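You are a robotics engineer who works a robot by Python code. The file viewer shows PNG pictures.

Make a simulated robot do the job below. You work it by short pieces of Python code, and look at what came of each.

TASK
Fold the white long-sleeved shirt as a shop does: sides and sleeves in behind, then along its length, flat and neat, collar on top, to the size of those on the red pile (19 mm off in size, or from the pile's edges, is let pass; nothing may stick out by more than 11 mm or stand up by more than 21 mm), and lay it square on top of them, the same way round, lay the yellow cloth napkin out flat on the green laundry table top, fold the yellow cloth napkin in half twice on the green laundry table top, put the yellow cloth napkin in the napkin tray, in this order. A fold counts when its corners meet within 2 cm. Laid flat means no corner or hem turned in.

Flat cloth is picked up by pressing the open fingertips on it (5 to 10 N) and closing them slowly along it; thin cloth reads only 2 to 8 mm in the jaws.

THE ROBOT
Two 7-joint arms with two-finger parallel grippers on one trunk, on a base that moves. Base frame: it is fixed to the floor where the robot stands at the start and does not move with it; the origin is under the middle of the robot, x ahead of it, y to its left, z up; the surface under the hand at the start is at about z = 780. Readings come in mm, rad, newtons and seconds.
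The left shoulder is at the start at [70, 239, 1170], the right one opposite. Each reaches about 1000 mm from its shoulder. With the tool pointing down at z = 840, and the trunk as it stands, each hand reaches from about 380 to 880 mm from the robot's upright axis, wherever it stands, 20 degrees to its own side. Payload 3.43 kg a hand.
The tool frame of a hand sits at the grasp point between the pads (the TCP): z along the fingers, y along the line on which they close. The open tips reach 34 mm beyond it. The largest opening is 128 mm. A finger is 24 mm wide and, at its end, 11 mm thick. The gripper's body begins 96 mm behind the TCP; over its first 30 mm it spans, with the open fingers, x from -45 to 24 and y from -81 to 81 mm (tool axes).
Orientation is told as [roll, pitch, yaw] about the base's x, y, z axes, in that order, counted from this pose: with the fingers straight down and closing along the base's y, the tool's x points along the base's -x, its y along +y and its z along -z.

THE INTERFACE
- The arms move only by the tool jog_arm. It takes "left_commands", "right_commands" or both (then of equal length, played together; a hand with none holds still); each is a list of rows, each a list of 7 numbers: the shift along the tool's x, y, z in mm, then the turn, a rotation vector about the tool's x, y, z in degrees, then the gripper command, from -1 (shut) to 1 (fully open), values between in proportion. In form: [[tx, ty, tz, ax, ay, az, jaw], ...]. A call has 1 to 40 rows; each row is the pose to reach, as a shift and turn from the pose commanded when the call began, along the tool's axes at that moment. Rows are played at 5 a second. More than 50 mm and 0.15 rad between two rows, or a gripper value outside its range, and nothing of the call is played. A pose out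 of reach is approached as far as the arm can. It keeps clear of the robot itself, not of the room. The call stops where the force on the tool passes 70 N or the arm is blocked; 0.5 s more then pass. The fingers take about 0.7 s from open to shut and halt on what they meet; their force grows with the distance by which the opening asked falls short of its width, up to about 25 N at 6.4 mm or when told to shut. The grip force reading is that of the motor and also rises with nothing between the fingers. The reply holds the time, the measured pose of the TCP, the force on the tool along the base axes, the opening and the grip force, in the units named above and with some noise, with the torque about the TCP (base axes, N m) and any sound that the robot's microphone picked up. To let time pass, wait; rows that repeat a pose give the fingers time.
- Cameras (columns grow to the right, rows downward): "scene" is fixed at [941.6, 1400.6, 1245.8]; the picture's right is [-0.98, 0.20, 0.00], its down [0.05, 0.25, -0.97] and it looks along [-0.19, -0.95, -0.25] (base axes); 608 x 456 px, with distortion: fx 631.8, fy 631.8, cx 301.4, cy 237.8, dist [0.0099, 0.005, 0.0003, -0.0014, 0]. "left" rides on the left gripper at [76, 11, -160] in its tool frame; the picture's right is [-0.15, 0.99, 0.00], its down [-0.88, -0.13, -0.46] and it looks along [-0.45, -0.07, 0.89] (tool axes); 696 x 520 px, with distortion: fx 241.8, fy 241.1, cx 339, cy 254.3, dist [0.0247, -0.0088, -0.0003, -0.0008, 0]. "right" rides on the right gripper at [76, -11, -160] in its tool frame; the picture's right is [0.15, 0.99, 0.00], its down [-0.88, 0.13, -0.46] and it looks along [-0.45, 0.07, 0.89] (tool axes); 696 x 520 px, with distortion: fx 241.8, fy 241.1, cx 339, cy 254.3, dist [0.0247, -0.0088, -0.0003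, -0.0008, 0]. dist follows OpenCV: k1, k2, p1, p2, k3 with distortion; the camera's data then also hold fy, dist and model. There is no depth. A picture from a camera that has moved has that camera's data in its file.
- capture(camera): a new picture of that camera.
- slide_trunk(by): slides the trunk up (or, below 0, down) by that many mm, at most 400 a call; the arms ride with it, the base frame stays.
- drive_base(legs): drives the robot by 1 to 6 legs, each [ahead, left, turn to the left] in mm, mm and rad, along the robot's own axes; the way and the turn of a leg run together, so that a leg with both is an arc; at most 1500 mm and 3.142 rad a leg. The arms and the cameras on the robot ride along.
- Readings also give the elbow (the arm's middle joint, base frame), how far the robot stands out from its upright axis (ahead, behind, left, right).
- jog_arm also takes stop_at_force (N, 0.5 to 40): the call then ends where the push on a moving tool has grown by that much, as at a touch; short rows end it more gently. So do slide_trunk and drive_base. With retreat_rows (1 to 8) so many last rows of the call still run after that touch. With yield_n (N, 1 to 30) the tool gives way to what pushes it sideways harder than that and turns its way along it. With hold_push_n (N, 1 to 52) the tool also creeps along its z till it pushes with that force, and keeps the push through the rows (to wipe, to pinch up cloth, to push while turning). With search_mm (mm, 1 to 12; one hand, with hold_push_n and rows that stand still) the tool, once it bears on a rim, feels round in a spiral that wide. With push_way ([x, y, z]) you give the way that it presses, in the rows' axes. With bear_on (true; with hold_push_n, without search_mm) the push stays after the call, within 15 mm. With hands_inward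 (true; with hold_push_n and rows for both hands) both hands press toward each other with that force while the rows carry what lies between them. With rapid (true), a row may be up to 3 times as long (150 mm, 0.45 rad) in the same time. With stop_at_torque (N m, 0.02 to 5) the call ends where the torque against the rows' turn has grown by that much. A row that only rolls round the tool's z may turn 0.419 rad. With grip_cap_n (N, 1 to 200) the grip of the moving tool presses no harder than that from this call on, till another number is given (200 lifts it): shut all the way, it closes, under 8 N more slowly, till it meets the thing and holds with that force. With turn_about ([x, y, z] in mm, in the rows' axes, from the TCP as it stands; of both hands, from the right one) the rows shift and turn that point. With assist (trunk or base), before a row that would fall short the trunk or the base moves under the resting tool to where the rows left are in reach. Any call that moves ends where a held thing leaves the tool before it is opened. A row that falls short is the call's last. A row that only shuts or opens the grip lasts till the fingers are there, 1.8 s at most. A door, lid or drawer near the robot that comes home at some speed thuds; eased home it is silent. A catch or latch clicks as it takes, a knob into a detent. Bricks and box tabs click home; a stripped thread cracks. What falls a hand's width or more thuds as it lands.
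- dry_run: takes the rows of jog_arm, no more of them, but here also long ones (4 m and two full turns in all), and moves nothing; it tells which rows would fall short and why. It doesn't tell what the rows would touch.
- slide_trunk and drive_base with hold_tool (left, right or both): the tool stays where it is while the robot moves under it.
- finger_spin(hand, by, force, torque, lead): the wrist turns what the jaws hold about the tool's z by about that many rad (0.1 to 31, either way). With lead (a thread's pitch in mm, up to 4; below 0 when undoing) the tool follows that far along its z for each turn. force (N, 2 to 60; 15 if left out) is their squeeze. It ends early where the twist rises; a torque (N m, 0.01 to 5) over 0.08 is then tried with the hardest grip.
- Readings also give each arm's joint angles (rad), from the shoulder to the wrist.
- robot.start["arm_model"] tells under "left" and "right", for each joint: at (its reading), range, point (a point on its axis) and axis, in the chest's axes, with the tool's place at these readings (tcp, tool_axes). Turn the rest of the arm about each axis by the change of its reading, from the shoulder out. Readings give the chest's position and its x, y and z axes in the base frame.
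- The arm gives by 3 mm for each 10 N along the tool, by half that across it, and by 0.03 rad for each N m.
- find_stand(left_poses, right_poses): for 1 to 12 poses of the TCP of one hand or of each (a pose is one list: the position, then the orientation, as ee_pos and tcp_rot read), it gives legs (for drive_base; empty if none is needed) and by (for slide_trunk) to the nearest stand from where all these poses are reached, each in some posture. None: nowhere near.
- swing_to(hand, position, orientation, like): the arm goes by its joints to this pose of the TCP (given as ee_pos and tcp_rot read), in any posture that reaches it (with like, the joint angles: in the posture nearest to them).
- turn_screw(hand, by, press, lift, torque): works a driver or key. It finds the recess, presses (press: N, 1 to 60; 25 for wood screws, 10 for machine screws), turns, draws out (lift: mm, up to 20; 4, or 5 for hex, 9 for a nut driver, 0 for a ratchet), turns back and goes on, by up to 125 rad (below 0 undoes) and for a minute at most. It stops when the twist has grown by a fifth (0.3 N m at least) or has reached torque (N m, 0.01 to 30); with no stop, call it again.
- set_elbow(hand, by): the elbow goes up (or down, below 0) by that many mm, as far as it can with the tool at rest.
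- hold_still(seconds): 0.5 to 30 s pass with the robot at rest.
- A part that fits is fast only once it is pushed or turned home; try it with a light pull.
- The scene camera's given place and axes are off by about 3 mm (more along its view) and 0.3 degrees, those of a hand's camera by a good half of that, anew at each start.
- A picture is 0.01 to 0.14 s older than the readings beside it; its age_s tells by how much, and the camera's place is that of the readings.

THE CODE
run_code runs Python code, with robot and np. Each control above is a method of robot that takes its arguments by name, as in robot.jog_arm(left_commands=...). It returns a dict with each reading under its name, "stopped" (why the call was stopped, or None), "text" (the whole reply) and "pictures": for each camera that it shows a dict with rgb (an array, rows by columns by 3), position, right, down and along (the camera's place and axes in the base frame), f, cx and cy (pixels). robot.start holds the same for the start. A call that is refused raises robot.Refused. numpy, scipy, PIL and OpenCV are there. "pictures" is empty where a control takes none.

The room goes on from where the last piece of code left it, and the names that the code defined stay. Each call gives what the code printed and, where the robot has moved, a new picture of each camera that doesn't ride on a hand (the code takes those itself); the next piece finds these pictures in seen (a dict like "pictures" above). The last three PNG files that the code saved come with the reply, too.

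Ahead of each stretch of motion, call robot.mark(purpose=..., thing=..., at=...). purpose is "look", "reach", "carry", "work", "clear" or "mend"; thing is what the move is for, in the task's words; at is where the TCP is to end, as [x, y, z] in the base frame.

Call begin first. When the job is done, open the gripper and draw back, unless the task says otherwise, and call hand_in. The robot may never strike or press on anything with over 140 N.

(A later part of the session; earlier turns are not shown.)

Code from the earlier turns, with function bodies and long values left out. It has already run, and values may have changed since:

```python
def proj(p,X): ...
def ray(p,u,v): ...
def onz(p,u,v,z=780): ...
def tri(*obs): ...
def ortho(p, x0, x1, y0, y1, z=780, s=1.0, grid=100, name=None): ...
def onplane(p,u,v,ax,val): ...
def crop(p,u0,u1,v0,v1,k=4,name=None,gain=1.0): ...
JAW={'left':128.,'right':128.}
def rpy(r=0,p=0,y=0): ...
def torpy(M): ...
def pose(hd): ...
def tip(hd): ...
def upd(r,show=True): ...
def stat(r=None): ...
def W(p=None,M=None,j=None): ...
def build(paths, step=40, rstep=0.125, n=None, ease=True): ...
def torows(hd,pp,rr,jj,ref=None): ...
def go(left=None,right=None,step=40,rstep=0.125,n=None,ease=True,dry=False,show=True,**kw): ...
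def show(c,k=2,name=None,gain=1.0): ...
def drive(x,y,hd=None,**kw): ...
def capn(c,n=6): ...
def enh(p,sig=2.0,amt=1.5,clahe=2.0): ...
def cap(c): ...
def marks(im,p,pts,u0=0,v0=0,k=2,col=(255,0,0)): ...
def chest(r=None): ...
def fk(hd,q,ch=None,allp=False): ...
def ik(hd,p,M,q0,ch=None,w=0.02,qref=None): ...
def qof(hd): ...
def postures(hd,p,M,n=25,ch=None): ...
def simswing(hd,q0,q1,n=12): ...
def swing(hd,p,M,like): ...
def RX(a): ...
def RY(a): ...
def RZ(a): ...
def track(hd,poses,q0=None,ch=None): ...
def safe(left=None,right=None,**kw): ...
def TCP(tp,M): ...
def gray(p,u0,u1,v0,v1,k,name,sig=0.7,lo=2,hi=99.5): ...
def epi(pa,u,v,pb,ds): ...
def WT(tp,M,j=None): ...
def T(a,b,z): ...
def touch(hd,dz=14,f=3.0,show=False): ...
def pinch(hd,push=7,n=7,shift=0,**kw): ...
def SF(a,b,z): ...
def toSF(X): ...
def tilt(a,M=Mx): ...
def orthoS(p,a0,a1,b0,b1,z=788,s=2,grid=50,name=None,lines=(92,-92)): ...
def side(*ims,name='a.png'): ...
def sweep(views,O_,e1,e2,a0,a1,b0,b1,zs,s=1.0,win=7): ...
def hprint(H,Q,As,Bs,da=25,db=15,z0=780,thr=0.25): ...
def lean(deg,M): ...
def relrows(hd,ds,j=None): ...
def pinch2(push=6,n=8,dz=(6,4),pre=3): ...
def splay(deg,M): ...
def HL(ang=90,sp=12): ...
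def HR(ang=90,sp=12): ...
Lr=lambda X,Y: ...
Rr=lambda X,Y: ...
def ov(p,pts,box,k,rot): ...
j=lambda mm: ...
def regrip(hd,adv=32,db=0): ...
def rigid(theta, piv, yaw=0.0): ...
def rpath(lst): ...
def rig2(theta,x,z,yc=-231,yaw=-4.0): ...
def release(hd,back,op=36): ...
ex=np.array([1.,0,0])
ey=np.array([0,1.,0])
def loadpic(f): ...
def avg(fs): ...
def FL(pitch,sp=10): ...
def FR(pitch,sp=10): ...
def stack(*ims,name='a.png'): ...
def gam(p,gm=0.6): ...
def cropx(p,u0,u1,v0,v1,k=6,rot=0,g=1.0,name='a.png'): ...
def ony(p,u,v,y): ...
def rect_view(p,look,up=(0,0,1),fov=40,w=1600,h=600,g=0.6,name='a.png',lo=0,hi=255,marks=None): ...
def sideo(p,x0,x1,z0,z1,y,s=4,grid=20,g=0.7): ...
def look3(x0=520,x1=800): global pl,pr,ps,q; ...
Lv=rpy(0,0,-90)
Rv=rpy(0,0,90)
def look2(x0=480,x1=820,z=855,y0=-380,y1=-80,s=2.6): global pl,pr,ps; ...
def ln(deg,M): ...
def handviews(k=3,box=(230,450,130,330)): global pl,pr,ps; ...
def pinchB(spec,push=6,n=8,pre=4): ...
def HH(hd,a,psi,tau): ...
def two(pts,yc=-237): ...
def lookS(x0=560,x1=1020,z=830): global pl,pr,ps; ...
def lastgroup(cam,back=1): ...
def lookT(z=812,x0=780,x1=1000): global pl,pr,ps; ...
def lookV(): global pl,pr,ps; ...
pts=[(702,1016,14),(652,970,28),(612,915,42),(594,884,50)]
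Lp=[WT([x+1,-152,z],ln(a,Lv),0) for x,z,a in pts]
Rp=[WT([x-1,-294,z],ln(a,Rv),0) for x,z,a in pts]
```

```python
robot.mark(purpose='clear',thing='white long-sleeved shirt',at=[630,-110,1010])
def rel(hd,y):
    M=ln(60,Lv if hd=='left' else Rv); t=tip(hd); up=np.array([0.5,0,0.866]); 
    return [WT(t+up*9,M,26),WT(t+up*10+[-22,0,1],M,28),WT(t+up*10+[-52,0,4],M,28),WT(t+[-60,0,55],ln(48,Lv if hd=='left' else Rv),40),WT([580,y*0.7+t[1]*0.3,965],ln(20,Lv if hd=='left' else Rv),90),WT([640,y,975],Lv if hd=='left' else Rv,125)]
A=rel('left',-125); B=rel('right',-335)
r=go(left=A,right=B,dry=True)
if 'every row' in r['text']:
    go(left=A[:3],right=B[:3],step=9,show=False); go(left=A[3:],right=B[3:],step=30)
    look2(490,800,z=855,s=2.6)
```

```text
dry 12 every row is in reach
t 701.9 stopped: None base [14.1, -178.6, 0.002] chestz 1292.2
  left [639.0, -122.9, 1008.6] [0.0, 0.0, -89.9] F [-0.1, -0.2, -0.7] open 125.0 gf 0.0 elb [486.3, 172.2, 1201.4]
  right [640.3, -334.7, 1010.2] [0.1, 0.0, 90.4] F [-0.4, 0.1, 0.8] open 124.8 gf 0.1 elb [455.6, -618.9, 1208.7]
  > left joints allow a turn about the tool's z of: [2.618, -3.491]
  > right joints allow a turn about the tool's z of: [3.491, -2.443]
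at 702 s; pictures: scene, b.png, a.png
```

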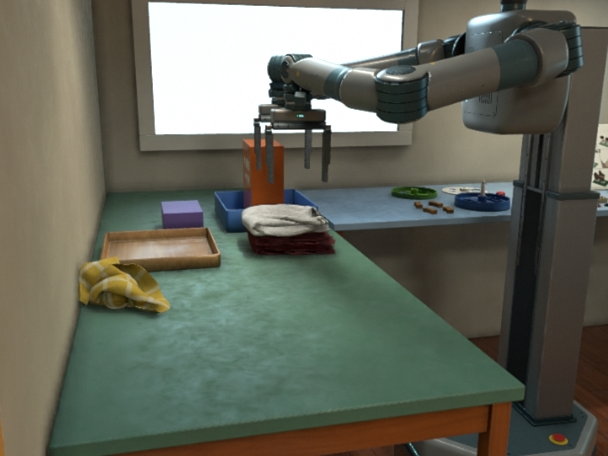

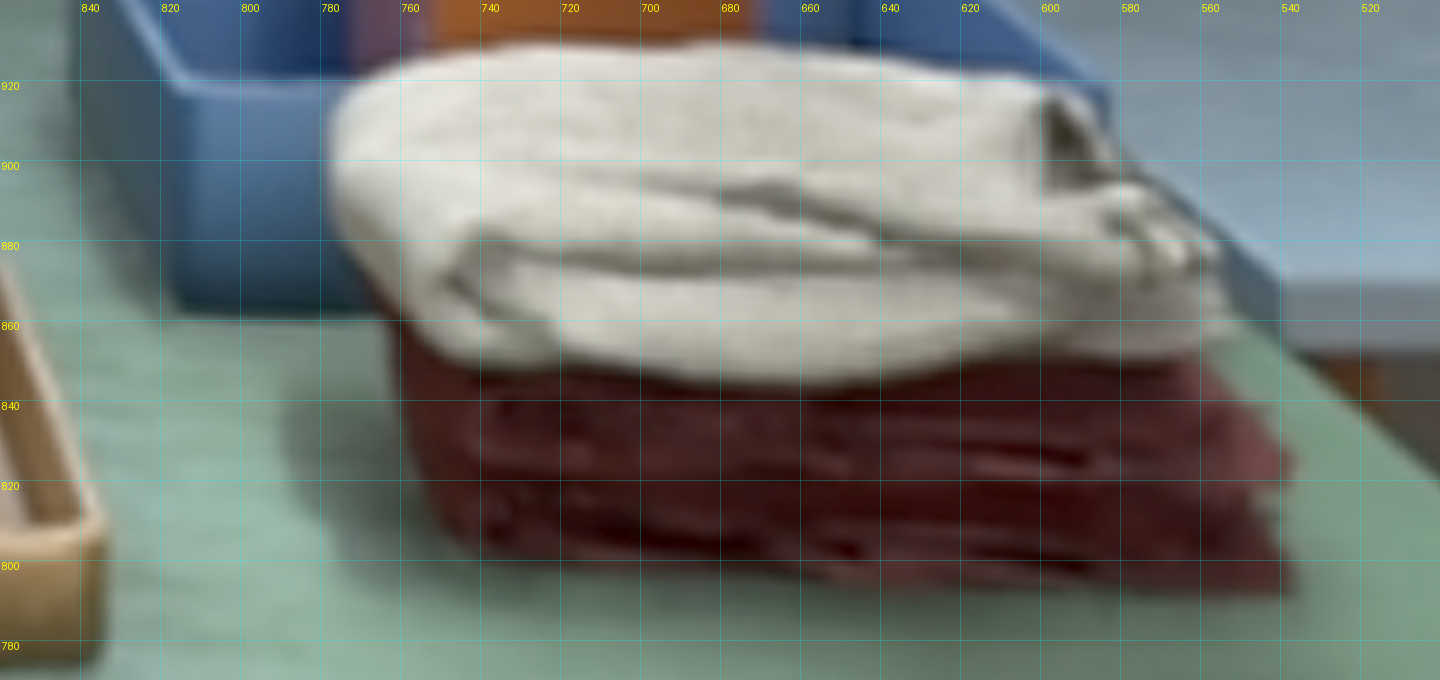

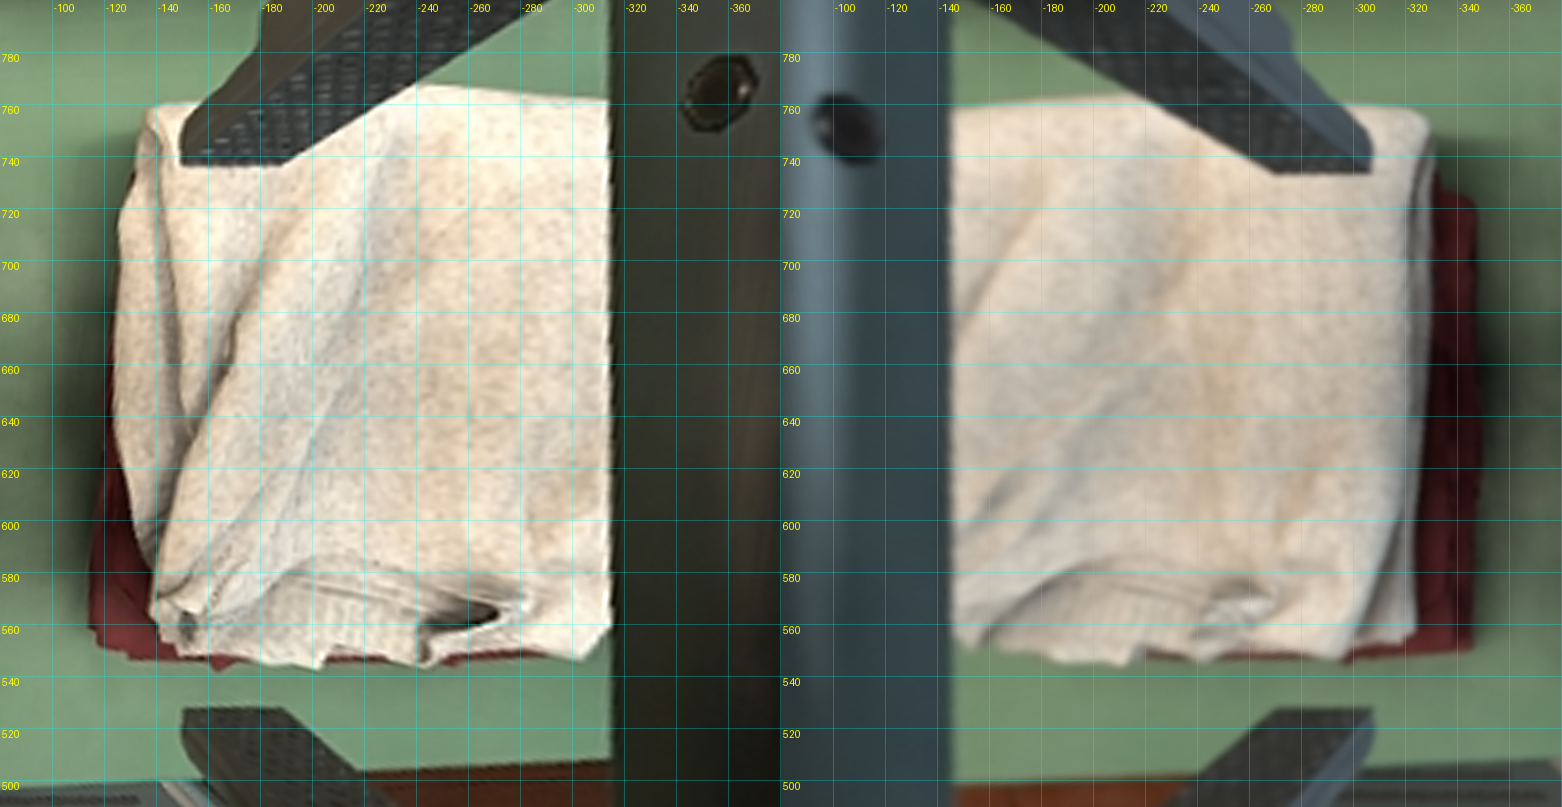

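```python
pl=capn('left',16); pr=capn('right',16)
def og(p,x0,x1,y0,y1,z,s,g=1.6):
    q_=dict(p); q_['rgb']=((p['rgb']/255.)**g*255).astype(np.uint8); return ortho(q_,x0,x1,y0,y1,z=z,s=s,grid=20)
stack(og(pl,525,625,-335,-115,856,7),og(pr,525,625,-335,-115,856,7),name='a.png')
og(pl,530,780,-250,-105,858,5).save('b.png')
H,Q,As,Bs=sweep([pl,pr],np.zeros(3),ex,ey,540,760,-315,-145,list(range(836,905,2)),win=4)
hprint(H,Q,As,Bs,da=10,db=10,z0=837)
```

```text
-150 -160 -170 -180 -190 -200 -210 -220 -230 -240 -250 -260 -270 -280 -290 -300 -310
  760    1   67   31   51   31   57   45   39    .   55   55   53   53   11   49    7    7
  750   13   39   -1    3    .   61   49   41   51   61   67    5    .    9   41    5   19
  740   29    .   51   -1   11   63   49   29   29   61   67   35    .   67   57   59    7
  730   15   23   55   -1   59   57   29   61   61    5   35   37   37    1   57   47   17
  720   17   31   -1   19   65   37   27   27   23   23    5   35   63   53   -1   33   15
  710   19   31    5   35   35   39   25   23    9   65   63   37   65   65   45   35   13
  700   21    1   33   35   37   63   23   23   21   25   35   35   39   41   45   31   13
  690   21    9   49   35    7   43   25   57   21   27   59   37   37   11   43   29   13
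  680   21   15   45   37   35   21   23   49   23   23   29   61   39    9   43    9   13
  670   23   41   39   35   31   25   25   51   19   21   29   61   37   39   53   13   11
  660   23   39   37   35   31   25   45   15   17   19   37   29   37   39   39   39   13
  650    1   35   35   23   55   23   19   13   39   19   19   35   37   39   -1   11   11
  640    3   31   53   35    1   25   21   55   15   19    1   51   35   57    1   15    9
  630   67   27    1   29   27   25   13   13   13   41   25    1   33   33   45   63    9
  620   23   25   -1   29   39   23   53   13   13   41   25   29   31   31   31   67   19
  610   21   65   31   29   41   17   13   11   13   11   25   27   29   29   53   33   19
  600    1   61   13   11   53   37   11   11   13   51    9   25   29   53   35   33   17
  590   15    9   41   11   21   13   11   11   13   17   23   25   31   31   29   21   21
  580    7   37   37   21   19   11   11   11   13   11    3   27   29   29   -1   23   23
  570   21   49   25   23   21   11    9    9    9   63   61   63   33   31   31   27    3
  560    9   27   27   67   55   53   53   13   11   49   61   61   35   31   29   29    1
  550    .    9    7   11   15    9   55    5   11   45   23   27   17   27   27   27   -1
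at 702 s; pictures: a.png, b.png
```

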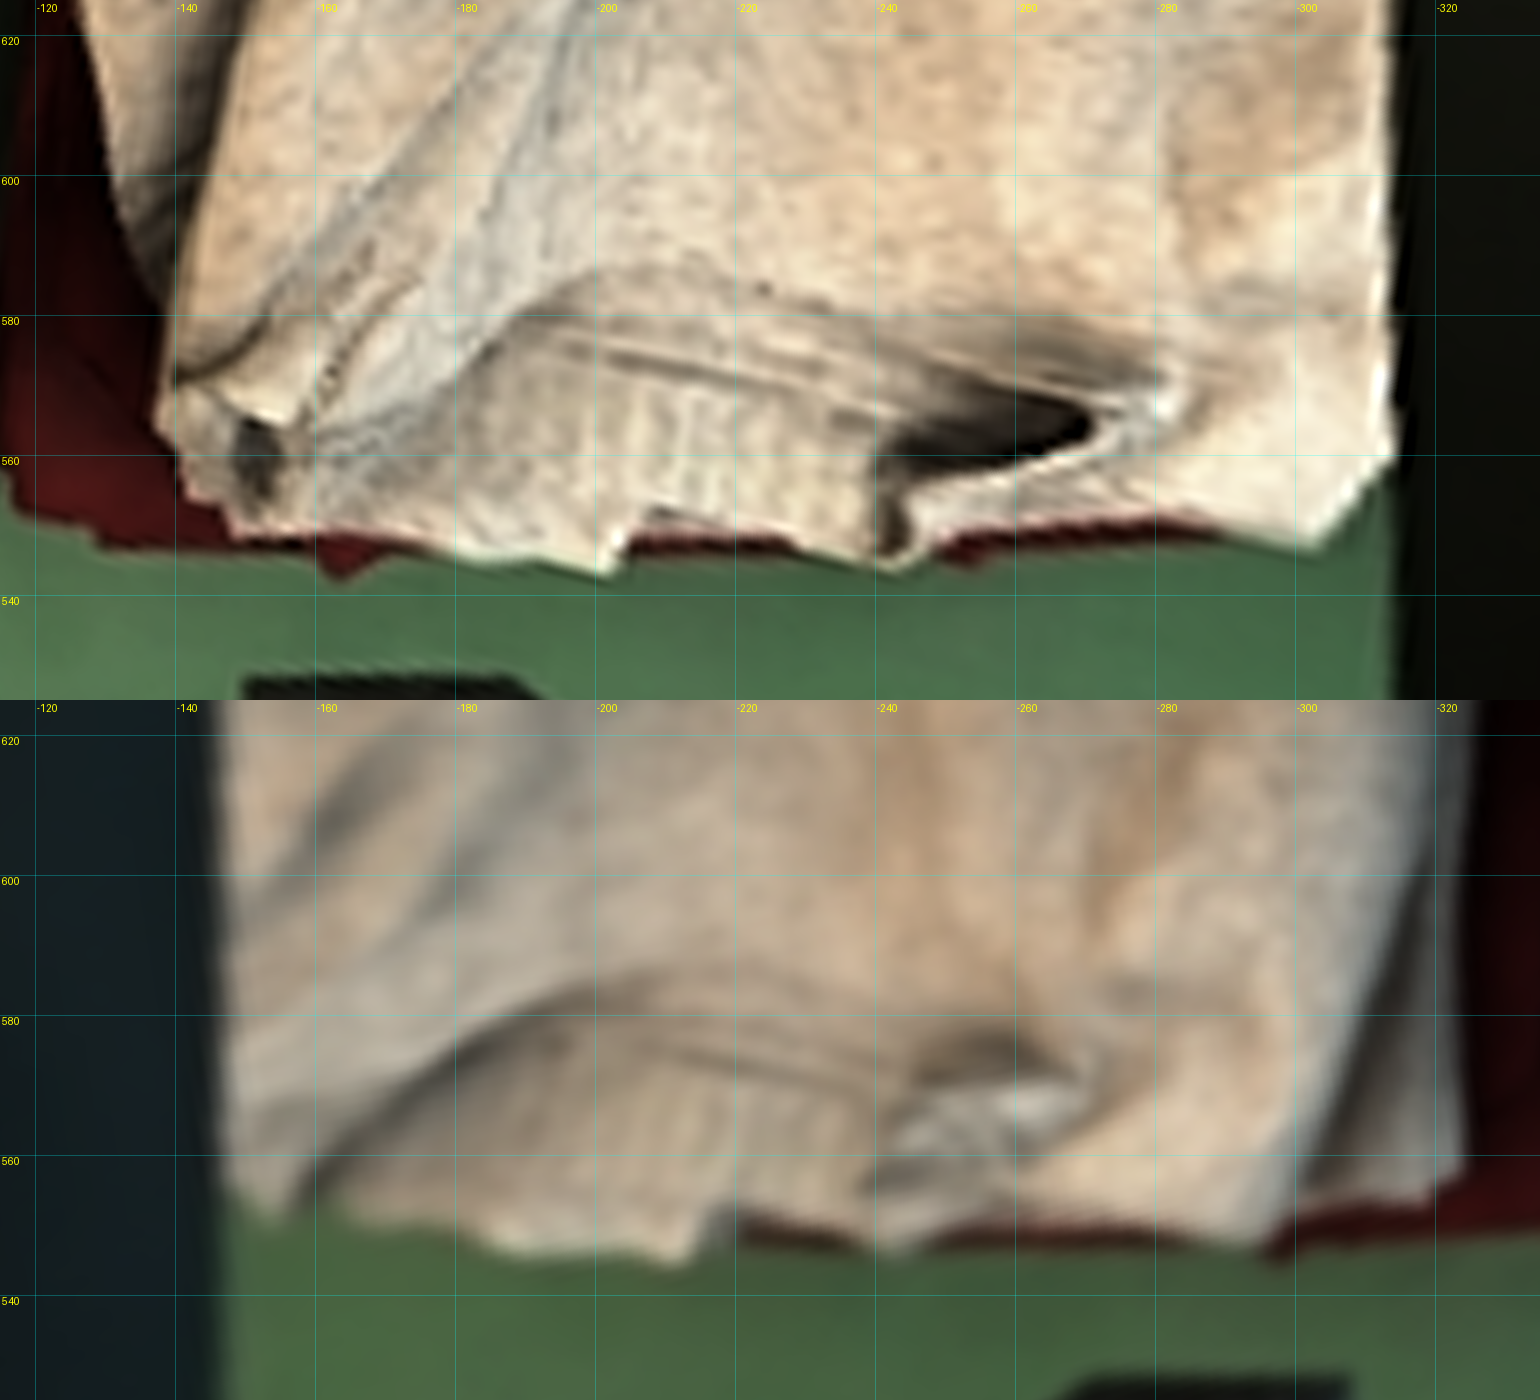

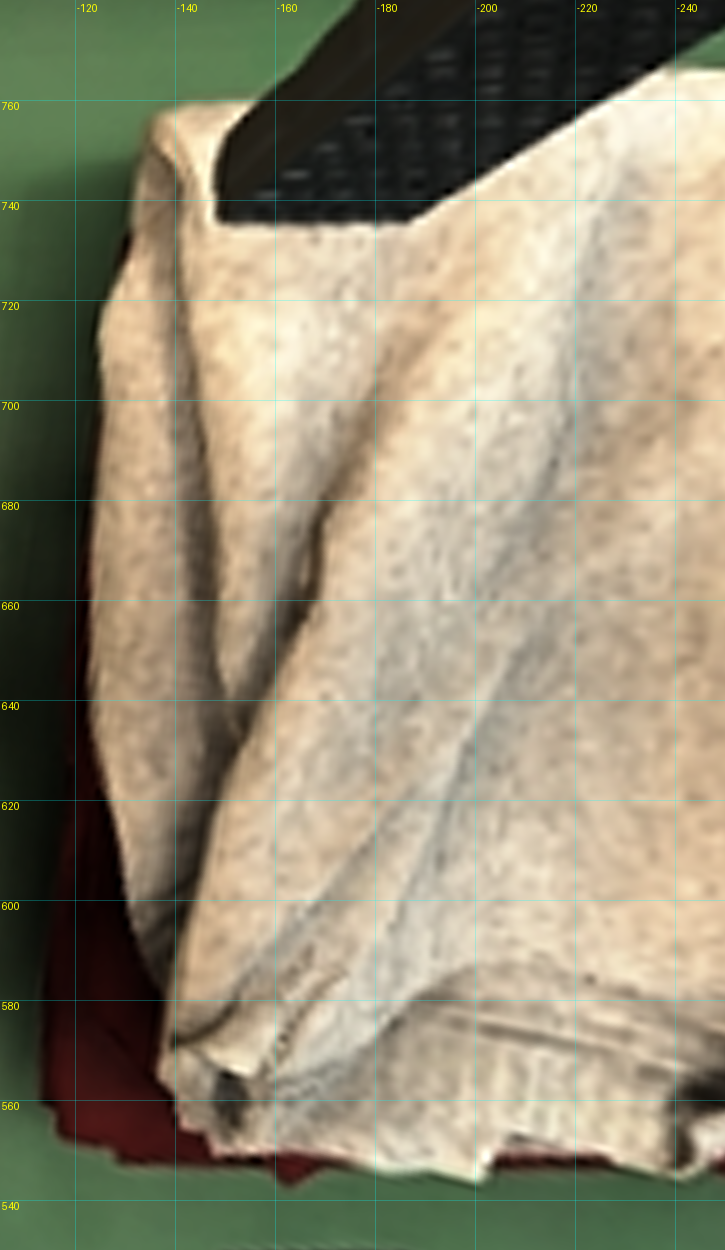

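```python
robot.mark(purpose='mend',thing='white long-sleeved shirt',at=[560,-155,882])
safe(left=[WT([590,-150,905],Lv,20),WT([579,-156,858],Lv,2)],right=[WT([590,-300,905],Rv,20),WT([579,-292,858],Rv,2)],step=26,show=False)
print(tip('left'),tip('right'))
dl=[[0,0,-5],[0,0,-9],[0,0,-10],[0,0,-10],[0,0,-10]]+[[-d,0,-10] for d in (2,5,8,11,14,17,18,18)]
r=upd(robot.jog_arm(left_commands=relrows('left',dl,2),right_commands=relrows('right',dl,2),hold_push_n=7))
print(tip('left'),tip('right'))
look2(500,790,z=845,s=2.6)
```

```text
dry 7 every row is in reach
[ 579.5 -158.2  859.7] [ 579.2 -290.8  858.8]
t 706.9 stopped: None base [14.2, -178.6, 0.002] chestz 1290.2
  left [562.3, -157.4, 878.8] [0.3, -0.1, -89.7] F [4.6, 0.2, 7.3] open 0.0 gf 19.5 elb [459.9, 168.5, 1121.8]
  right [562.9, -290.6, 881.0] [-0.4, 0.0, 89.6] F [4.3, -0.6, 6.2] open 0.0 gf 17.4 elb [434.6, -605.5, 1129.6]
  > left joints allow a turn about the tool's z of: [2.793, -3.491]
  > right joints allow a turn about the tool's z of: [3.491, -2.793]
[ 562.5 -157.5  844.8] [ 563.1 -290.6  847. ]
at 709 s; pictures: scene, b.png, a.png
```

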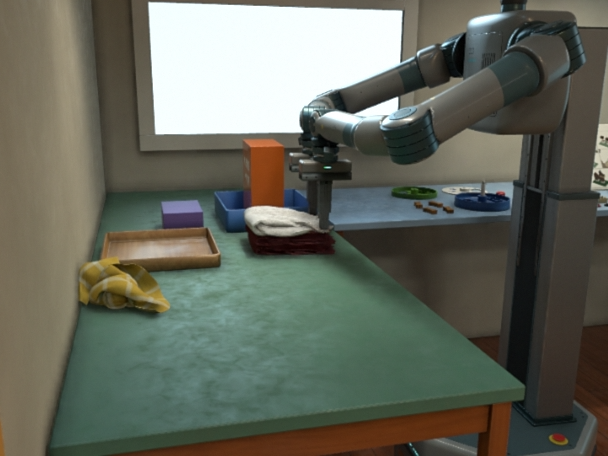

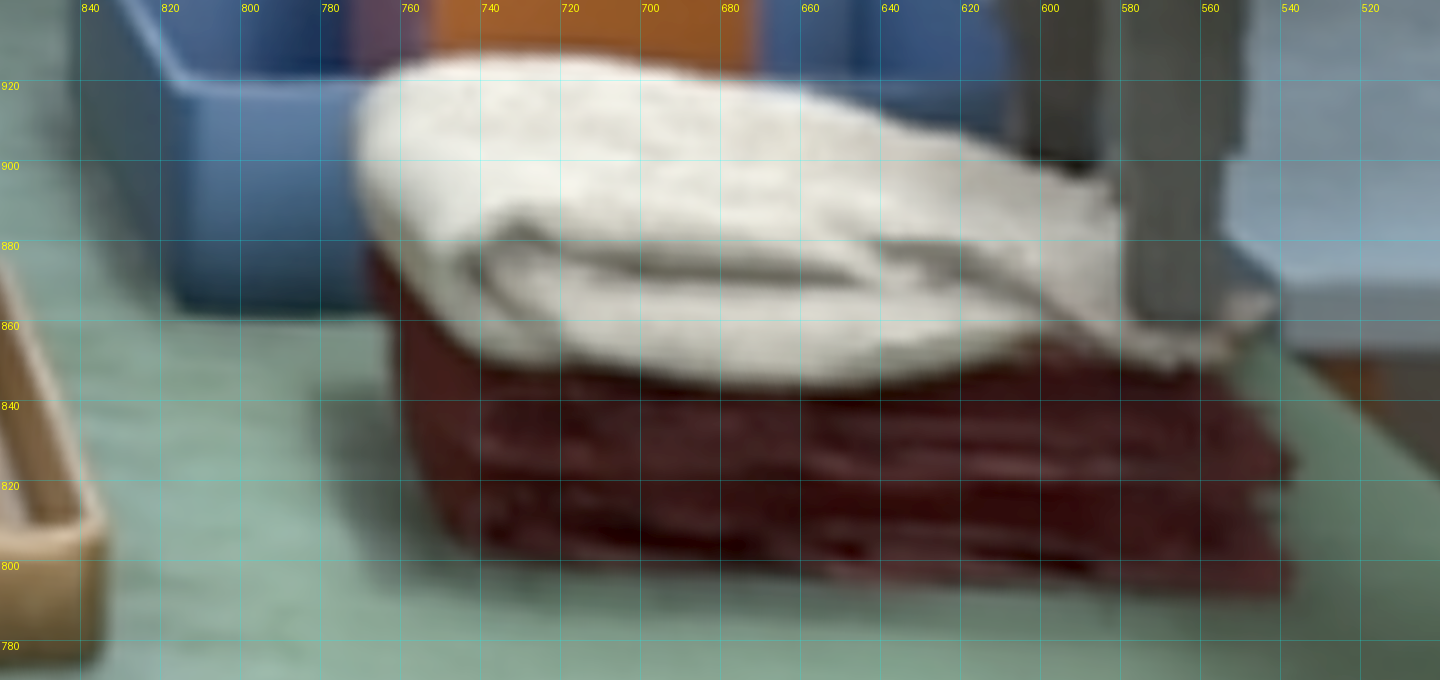

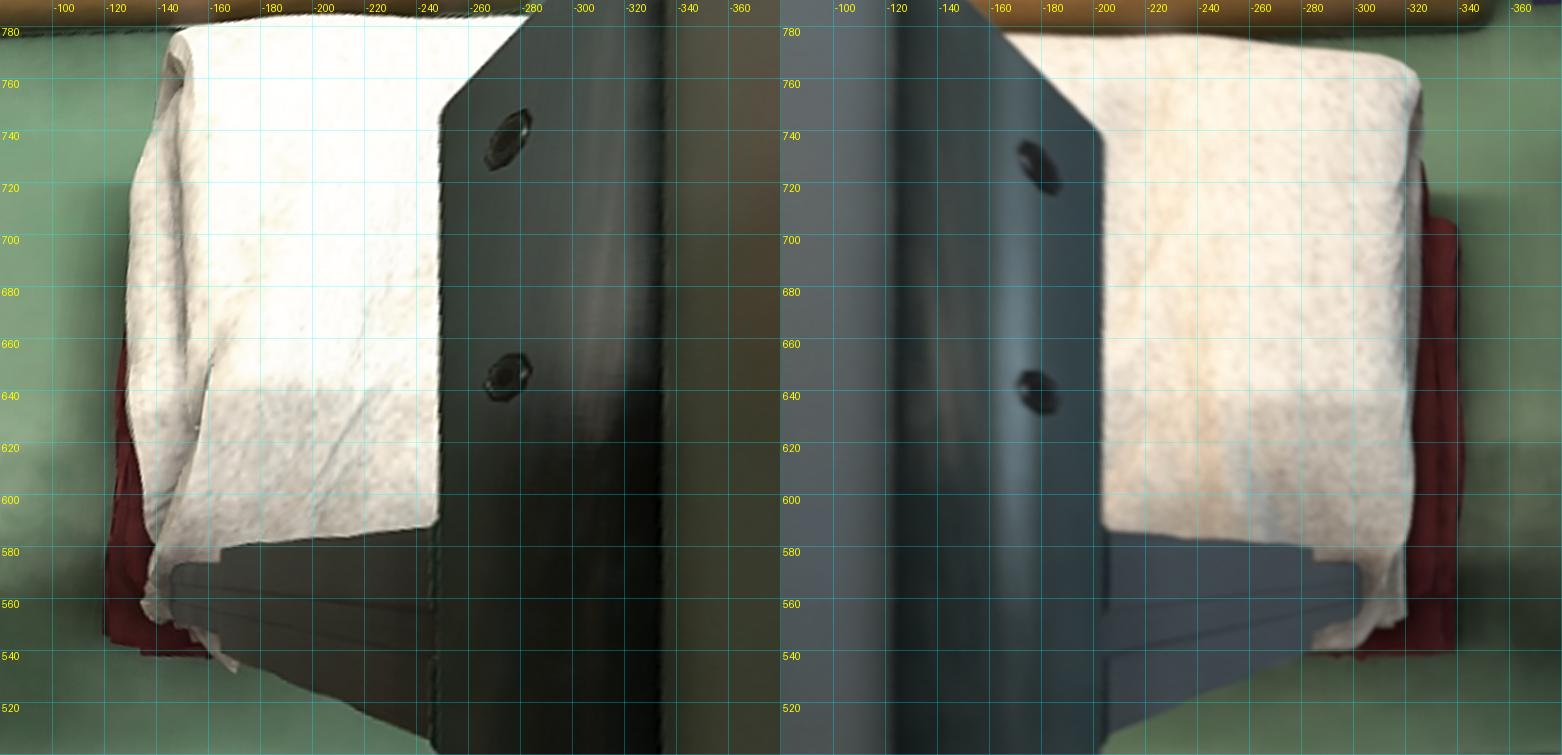

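```python
dl=[[4,1,0],[8,3,0],[12,5,0],[15,7,0],[17,9,0],[17,10,0]]
dr=[[4,-3,0],[8,-7,0],[12,-11,0],[15,-15,0],[17,-19,0],[17,-22,0]]
r=upd(robot.jog_arm(left_commands=relrows('left',dl,2),right_commands=relrows('right',dr,2),hold_push_n=3.5))
tl,tr=tip('left'),tip('right'); print(tl,tr)
safe(left=[WT(tl+[0,0,35],Lv,2),WT([600,-128,935],Lv,120)],right=[WT(tr+[0,0,35],Rv,2),WT([600,-325,935],Rv,120)],step=24,show=False)
look2(500,790,z=850,s=2.6)
stack(og(pl,520,620,-335,-115,850,7),og(pr,520,620,-335,-115,850,7),name='c.png')
```

```text
t 710.6 stopped: None base [14.2, -178.6, 0.002] chestz 1290.2
  left [577.4, -148.9, 878.3] [-0.2, -0.1, -90.0] F [-1.4, -0.8, 2.2] open 0.0 gf 19.8 elb [461.9, 172.0, 1121.4]
  right [577.3, -313.8, 880.2] [0.1, -0.2, 89.7] F [-1.0, 1.2, 3.2] open 0.0 gf 17.3 elb [427.7, -619.3, 1134.3]
  > left joints allow a turn about the tool's z of: [2.793, -3.491]
  > right joints allow a turn about the tool's z of: [3.665, -2.618]
[ 577.3 -148.9  844.3] [ 577.3 -313.7  846.2]
dry 6 every row is in reach
at 712 s; pictures: scene, b.png, a.png, c.png
```

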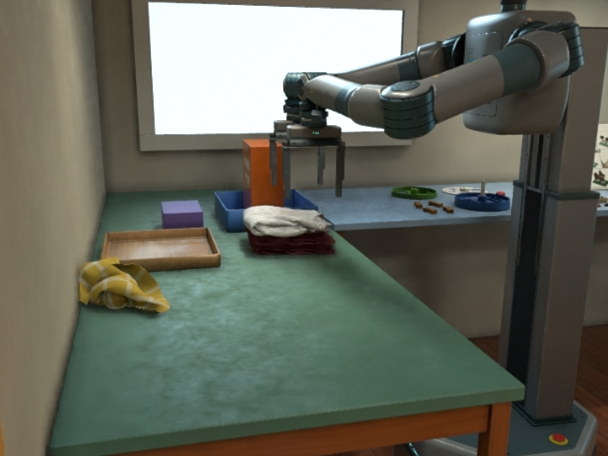

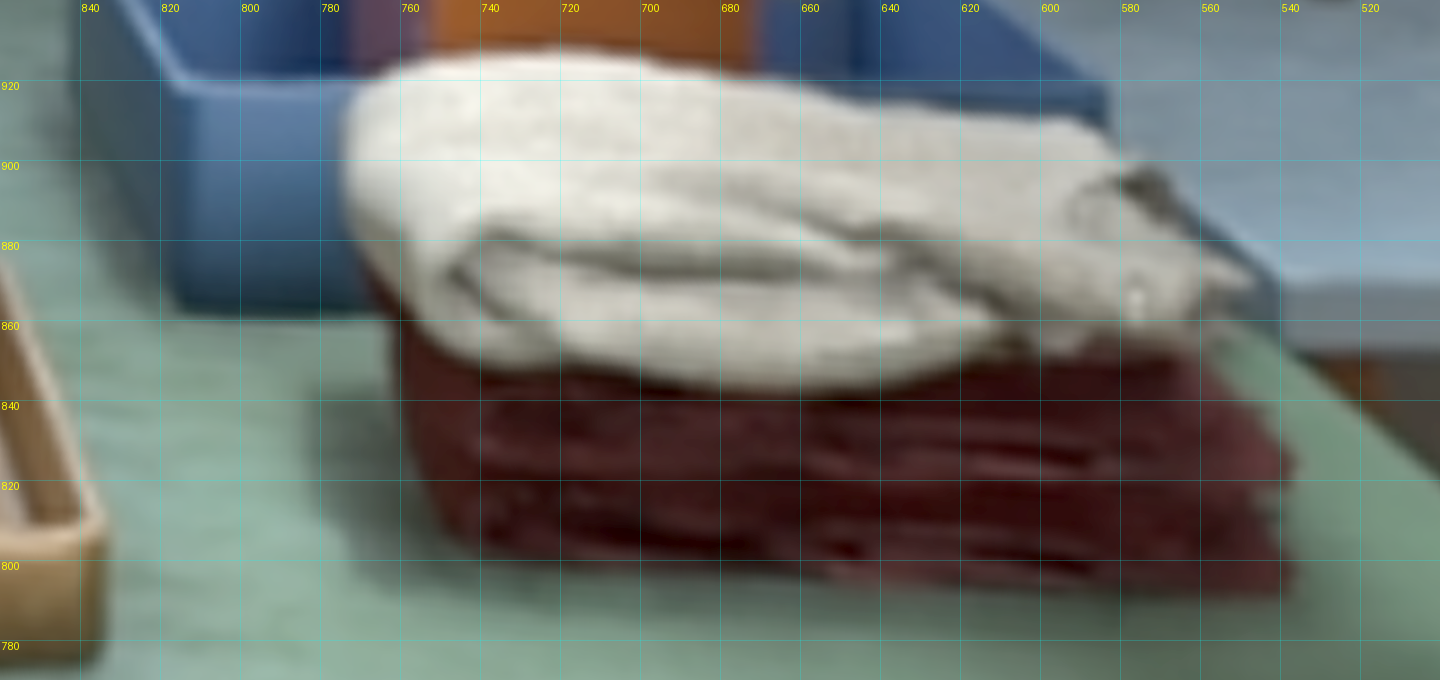

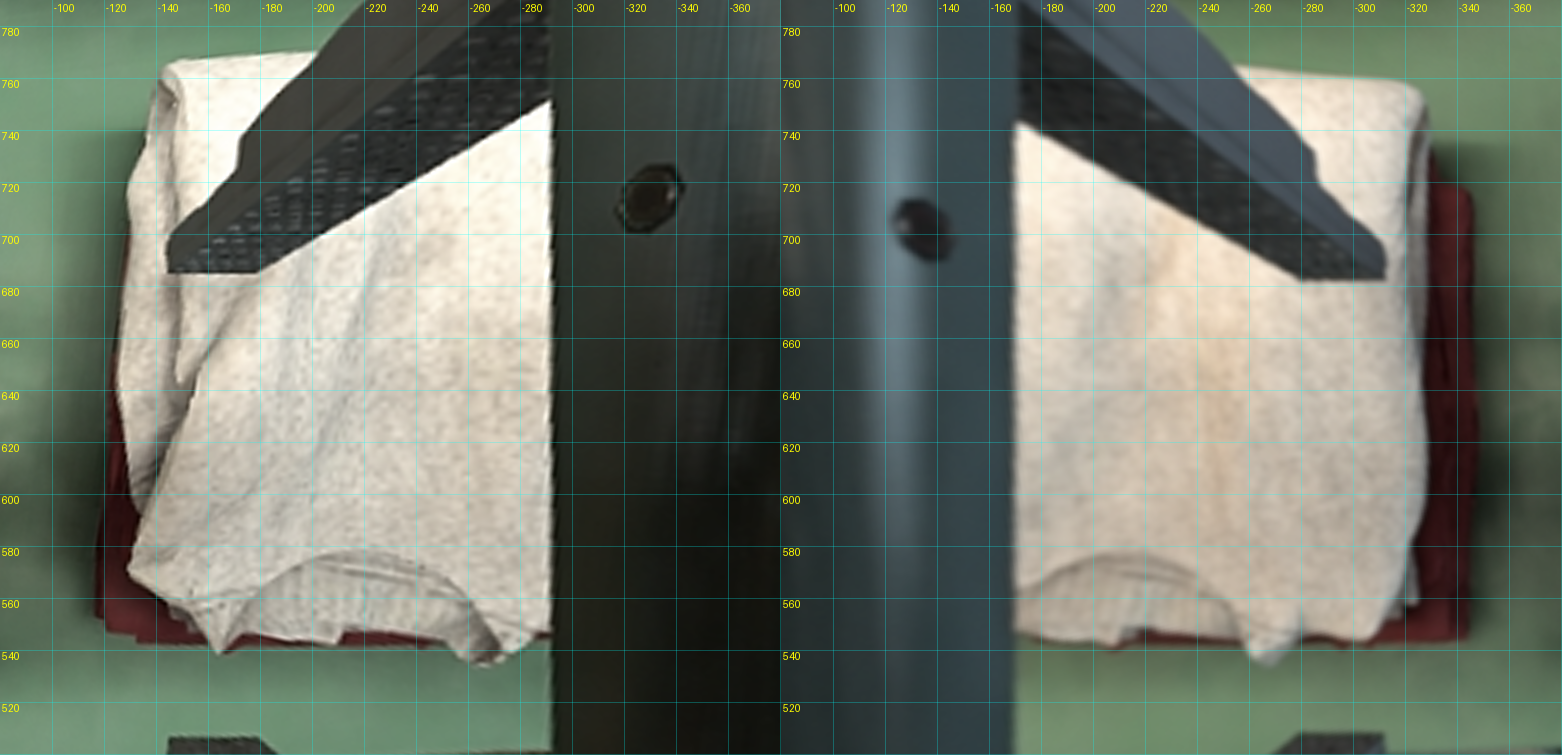

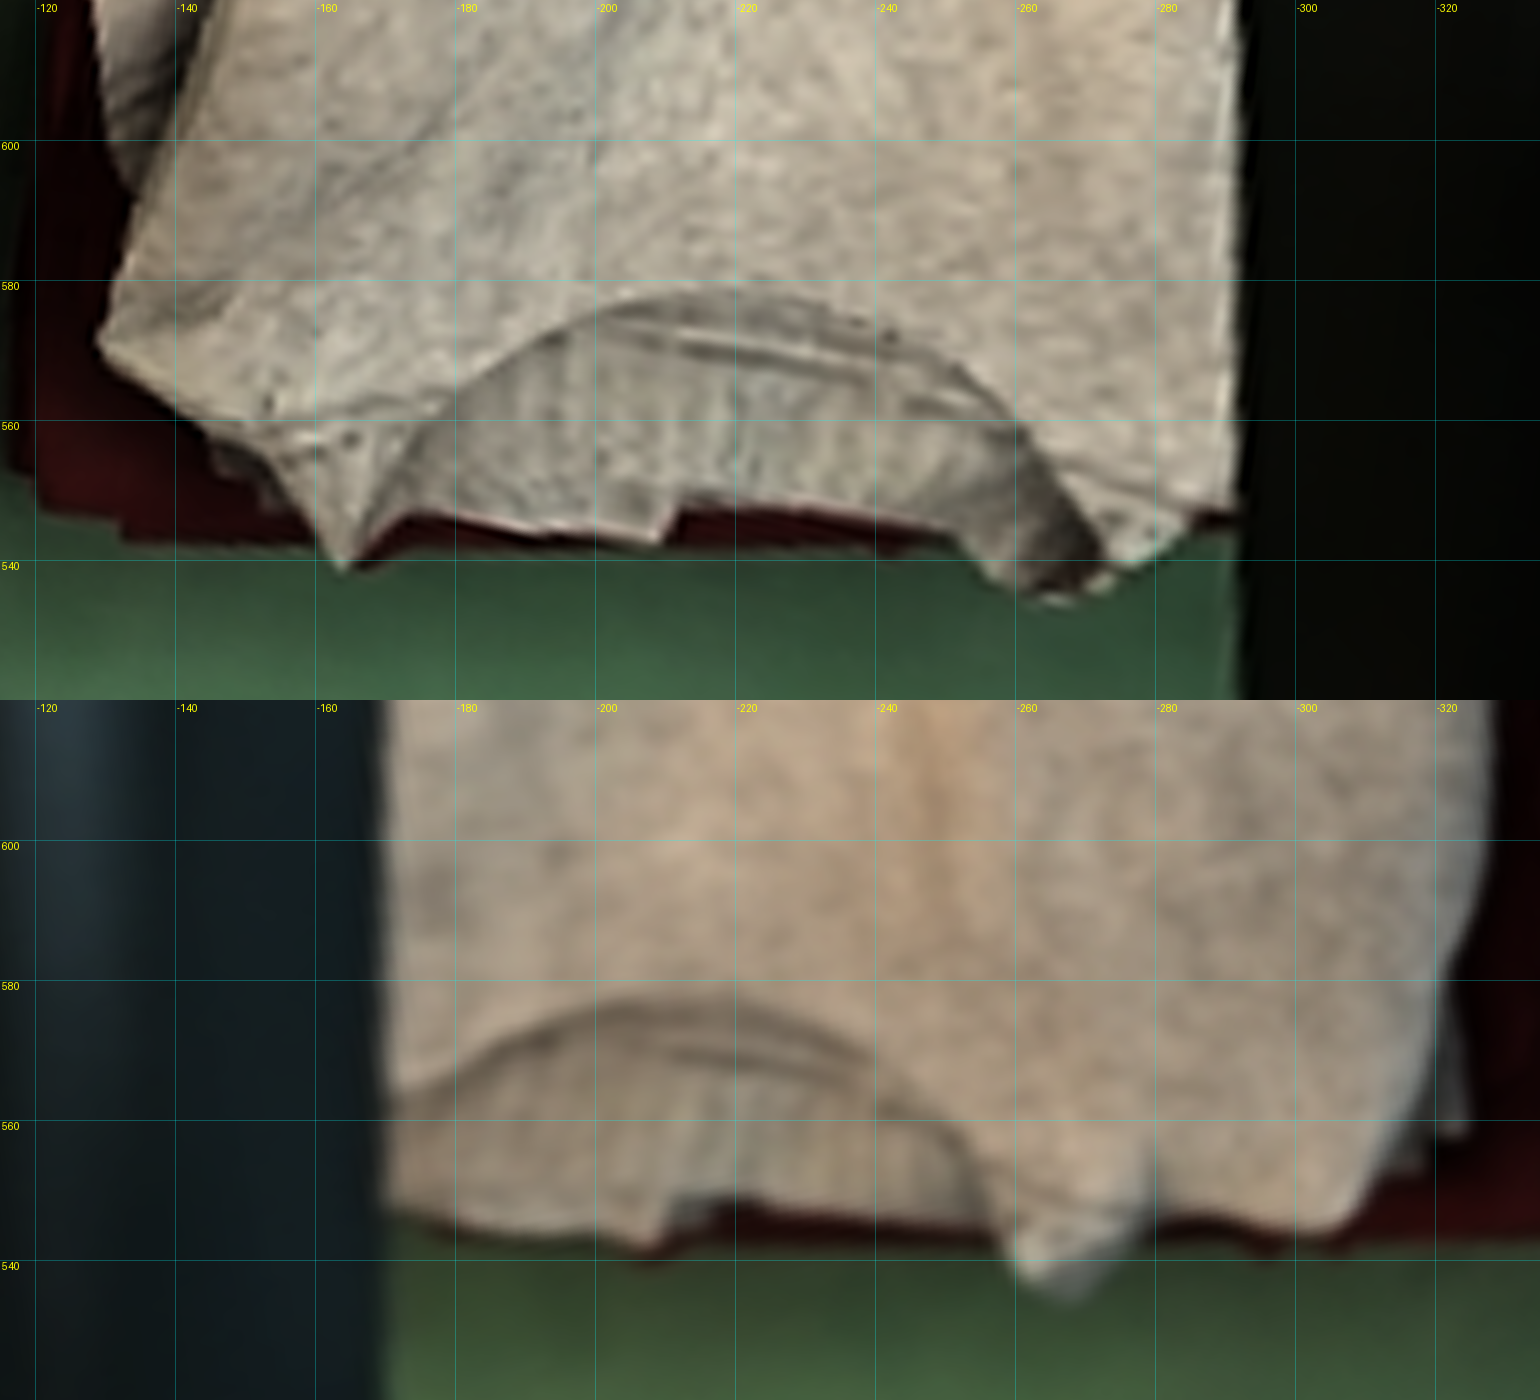

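```python
robot.mark(purpose='mend',thing='white long-sleeved shirt',at=[551,-223,876])
safe(left=[WT([630,-70,935],rpy(0,0,-50),80),WT([672,-40,925],rpy(0,0,-5),36)],right=[WT([565,-240,905],ln(3,Rv),40),WT([553,-223,856],ln(6,Rv),23)],step=24,show=False)
print(tip('right'))
pr=capn('right',6); og(pr,515,615,-335,-165,843,6).save('c.png')
```

```text
dry 13 every row is in reach
[ 554.9 -217.4  856.5]
at 716 s; pictures: scene, c.png
```

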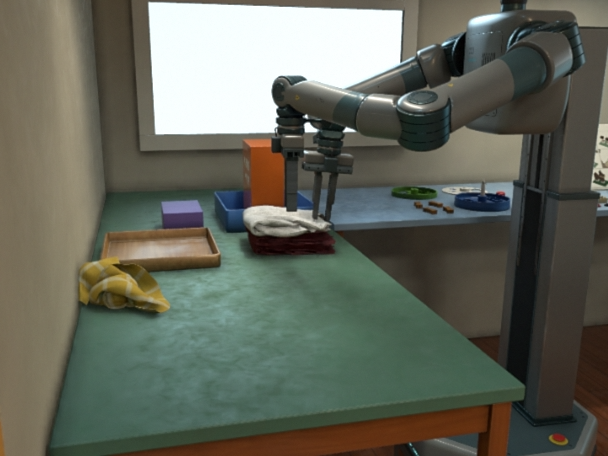

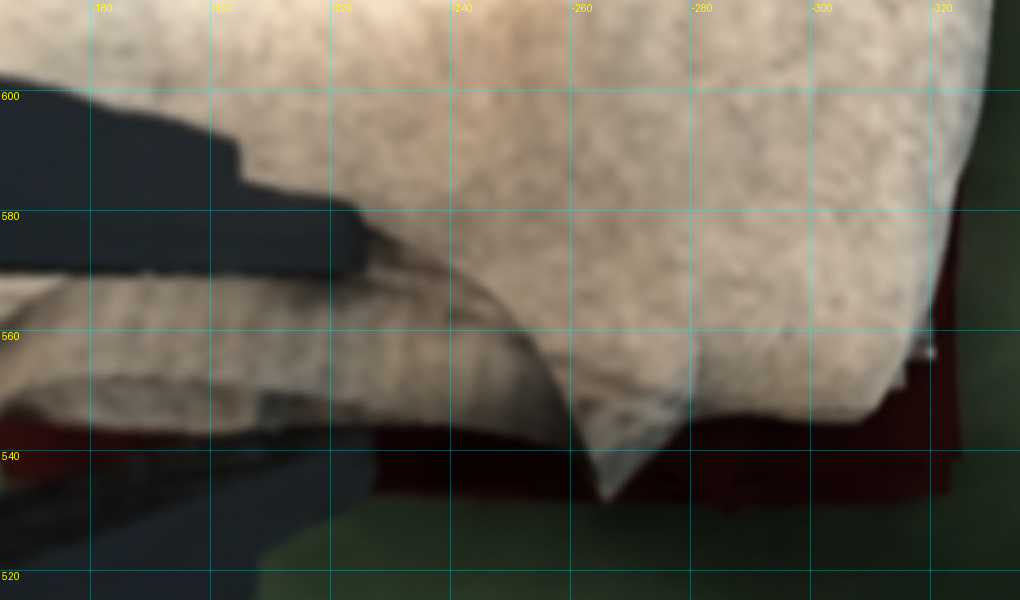

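```python
j0=23
rows=[[0,6,2,0,0,0,j0/64-1],[0,6,8,0,0,0,j0/64-1]]+[[0,6,15,0,0,0,j0/64-1]]*4+[[0,6,15,0,0,0,j0*(1-i/6)/64-1] for i in range(1,7)]
rows.append(rows[-1])
r=upd(robot.jog_arm(right_commands=rows,hold_push_n=6)); JAW['right']=0.
t=tip('right'); print(t)
pr=capn('right',6); pl=capn('left',6)
stack(og(pr,515,615,-335,-115,843,6),og(pl,515,615,-335,-115,845,6),name='c.png')
```

```text
t 719.7 stopped: None base [14.2, -178.6, 0.002] chestz 1291.4
  left [673.5, -37.2, 960.4] [0.1, 0.1, -5.2] F [-0.1, -0.2, -1.1] open 35.9 gf 0.1 elb [454.9, 219.9, 1153.2]
  right [548.4, -218.8, 874.2] [-6.4, 0.1, 90.0] F [2.8, 0.5, 4.6] open 3.3 gf 25.1 elb [452.7, -551.0, 1119.2]
  > right joints allow a turn about the tool's z of: [3.491, -3.142]
[ 552.2 -218.9  840.4]
at 720 s; pictures: scene, c.png
```

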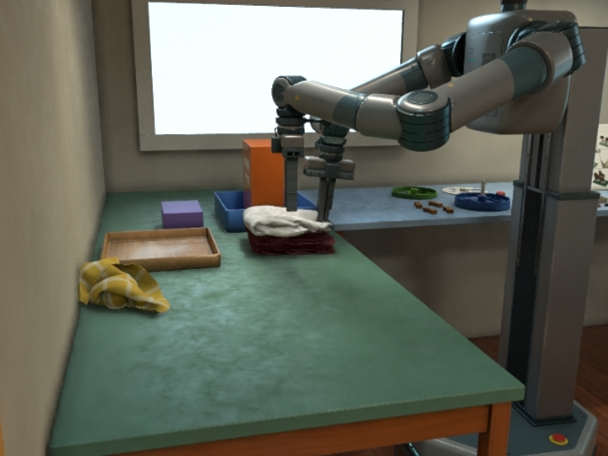

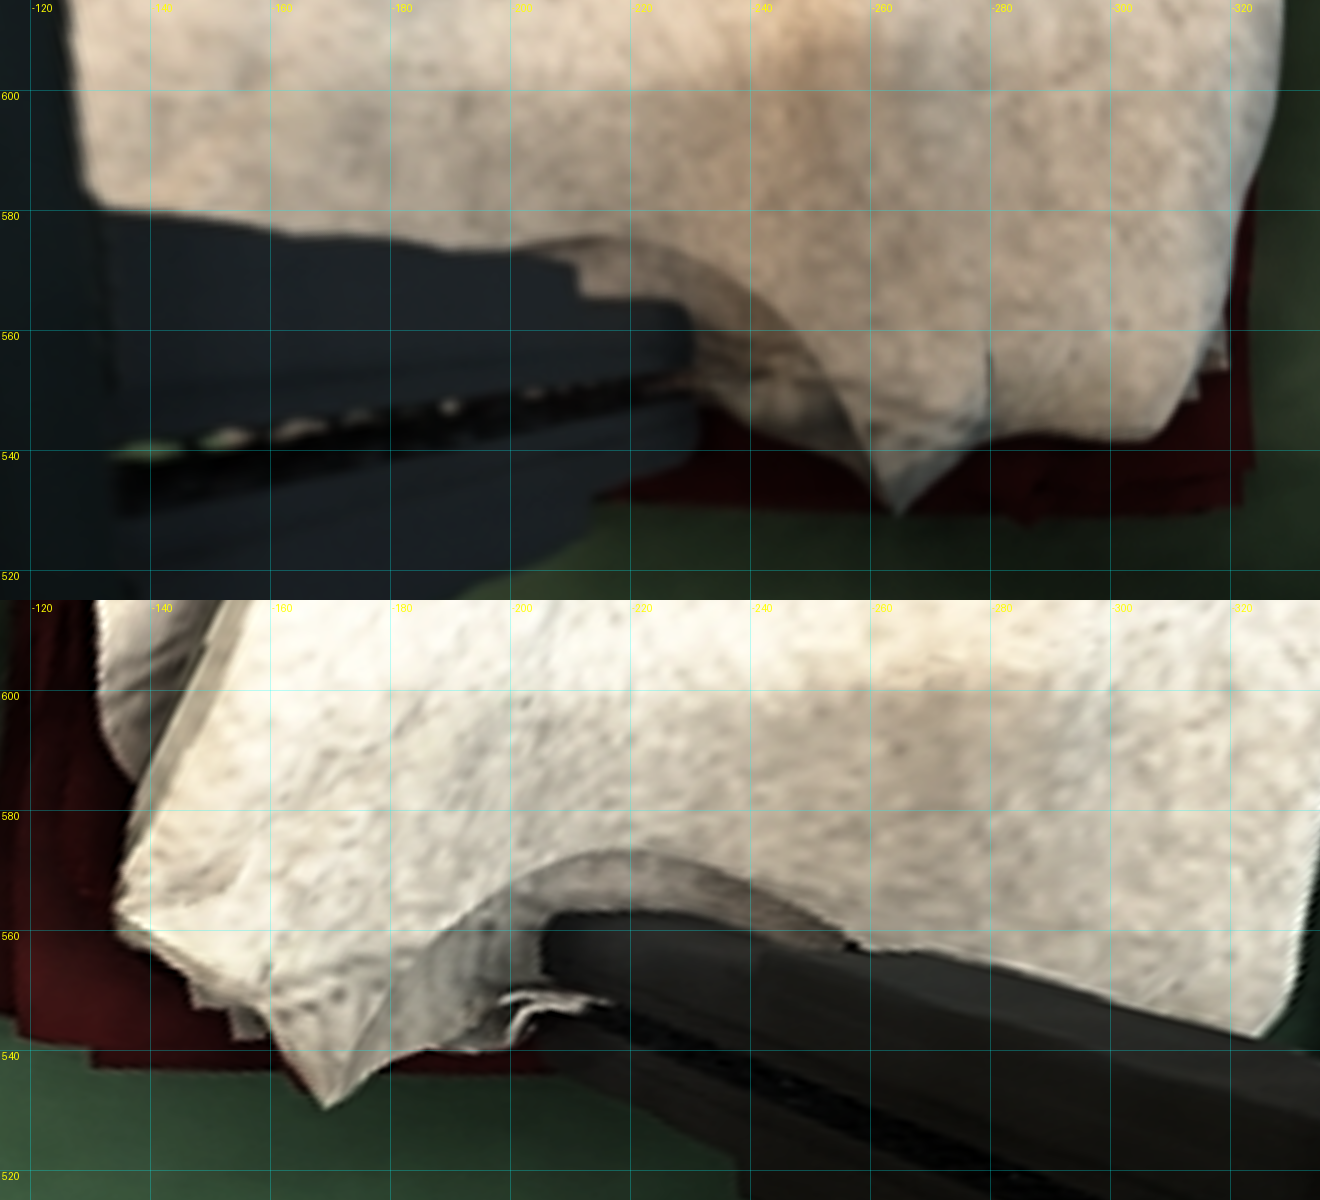

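```python
go(right=[WT(t+[-1,0,5],ln(6,Rv),0),WT(t+[-10,0,6],ln(6,Rv),0)],step=4)
t=tip('right'); print(t)
pr=capn('right',6); pl=capn('left',6); ps=capn('scene',8)
stack(og(pr,505,605,-335,-115,843,6),og(pl,505,605,-335,-115,845,6),name='c.png')
sideo(ps,500,860,770,940,-133,s=4).save('b.png')
```

```text
t 721.0 stopped: None base [14.2, -178.6, 0.002] chestz 1291.4
  left [673.6, -37.2, 960.5] [0.1, 0.1, -5.2] F [-0.3, 0.5, 0.5] open 35.9 gf 0.1 elb [454.1, 221.6, 1149.8]
  right [537.8, -218.8, 881.6] [-5.8, 0.0, 90.0] F [1.1, 0.3, -0.4] open 3.2 gf 25.1 elb [453.7, -550.4, 1115.9]
  > right joints allow a turn about the tool's z of: [3.316, -3.142]
[ 541.2 -218.8  847.8]
at 721 s; pictures: scene, c.png, b.png
```

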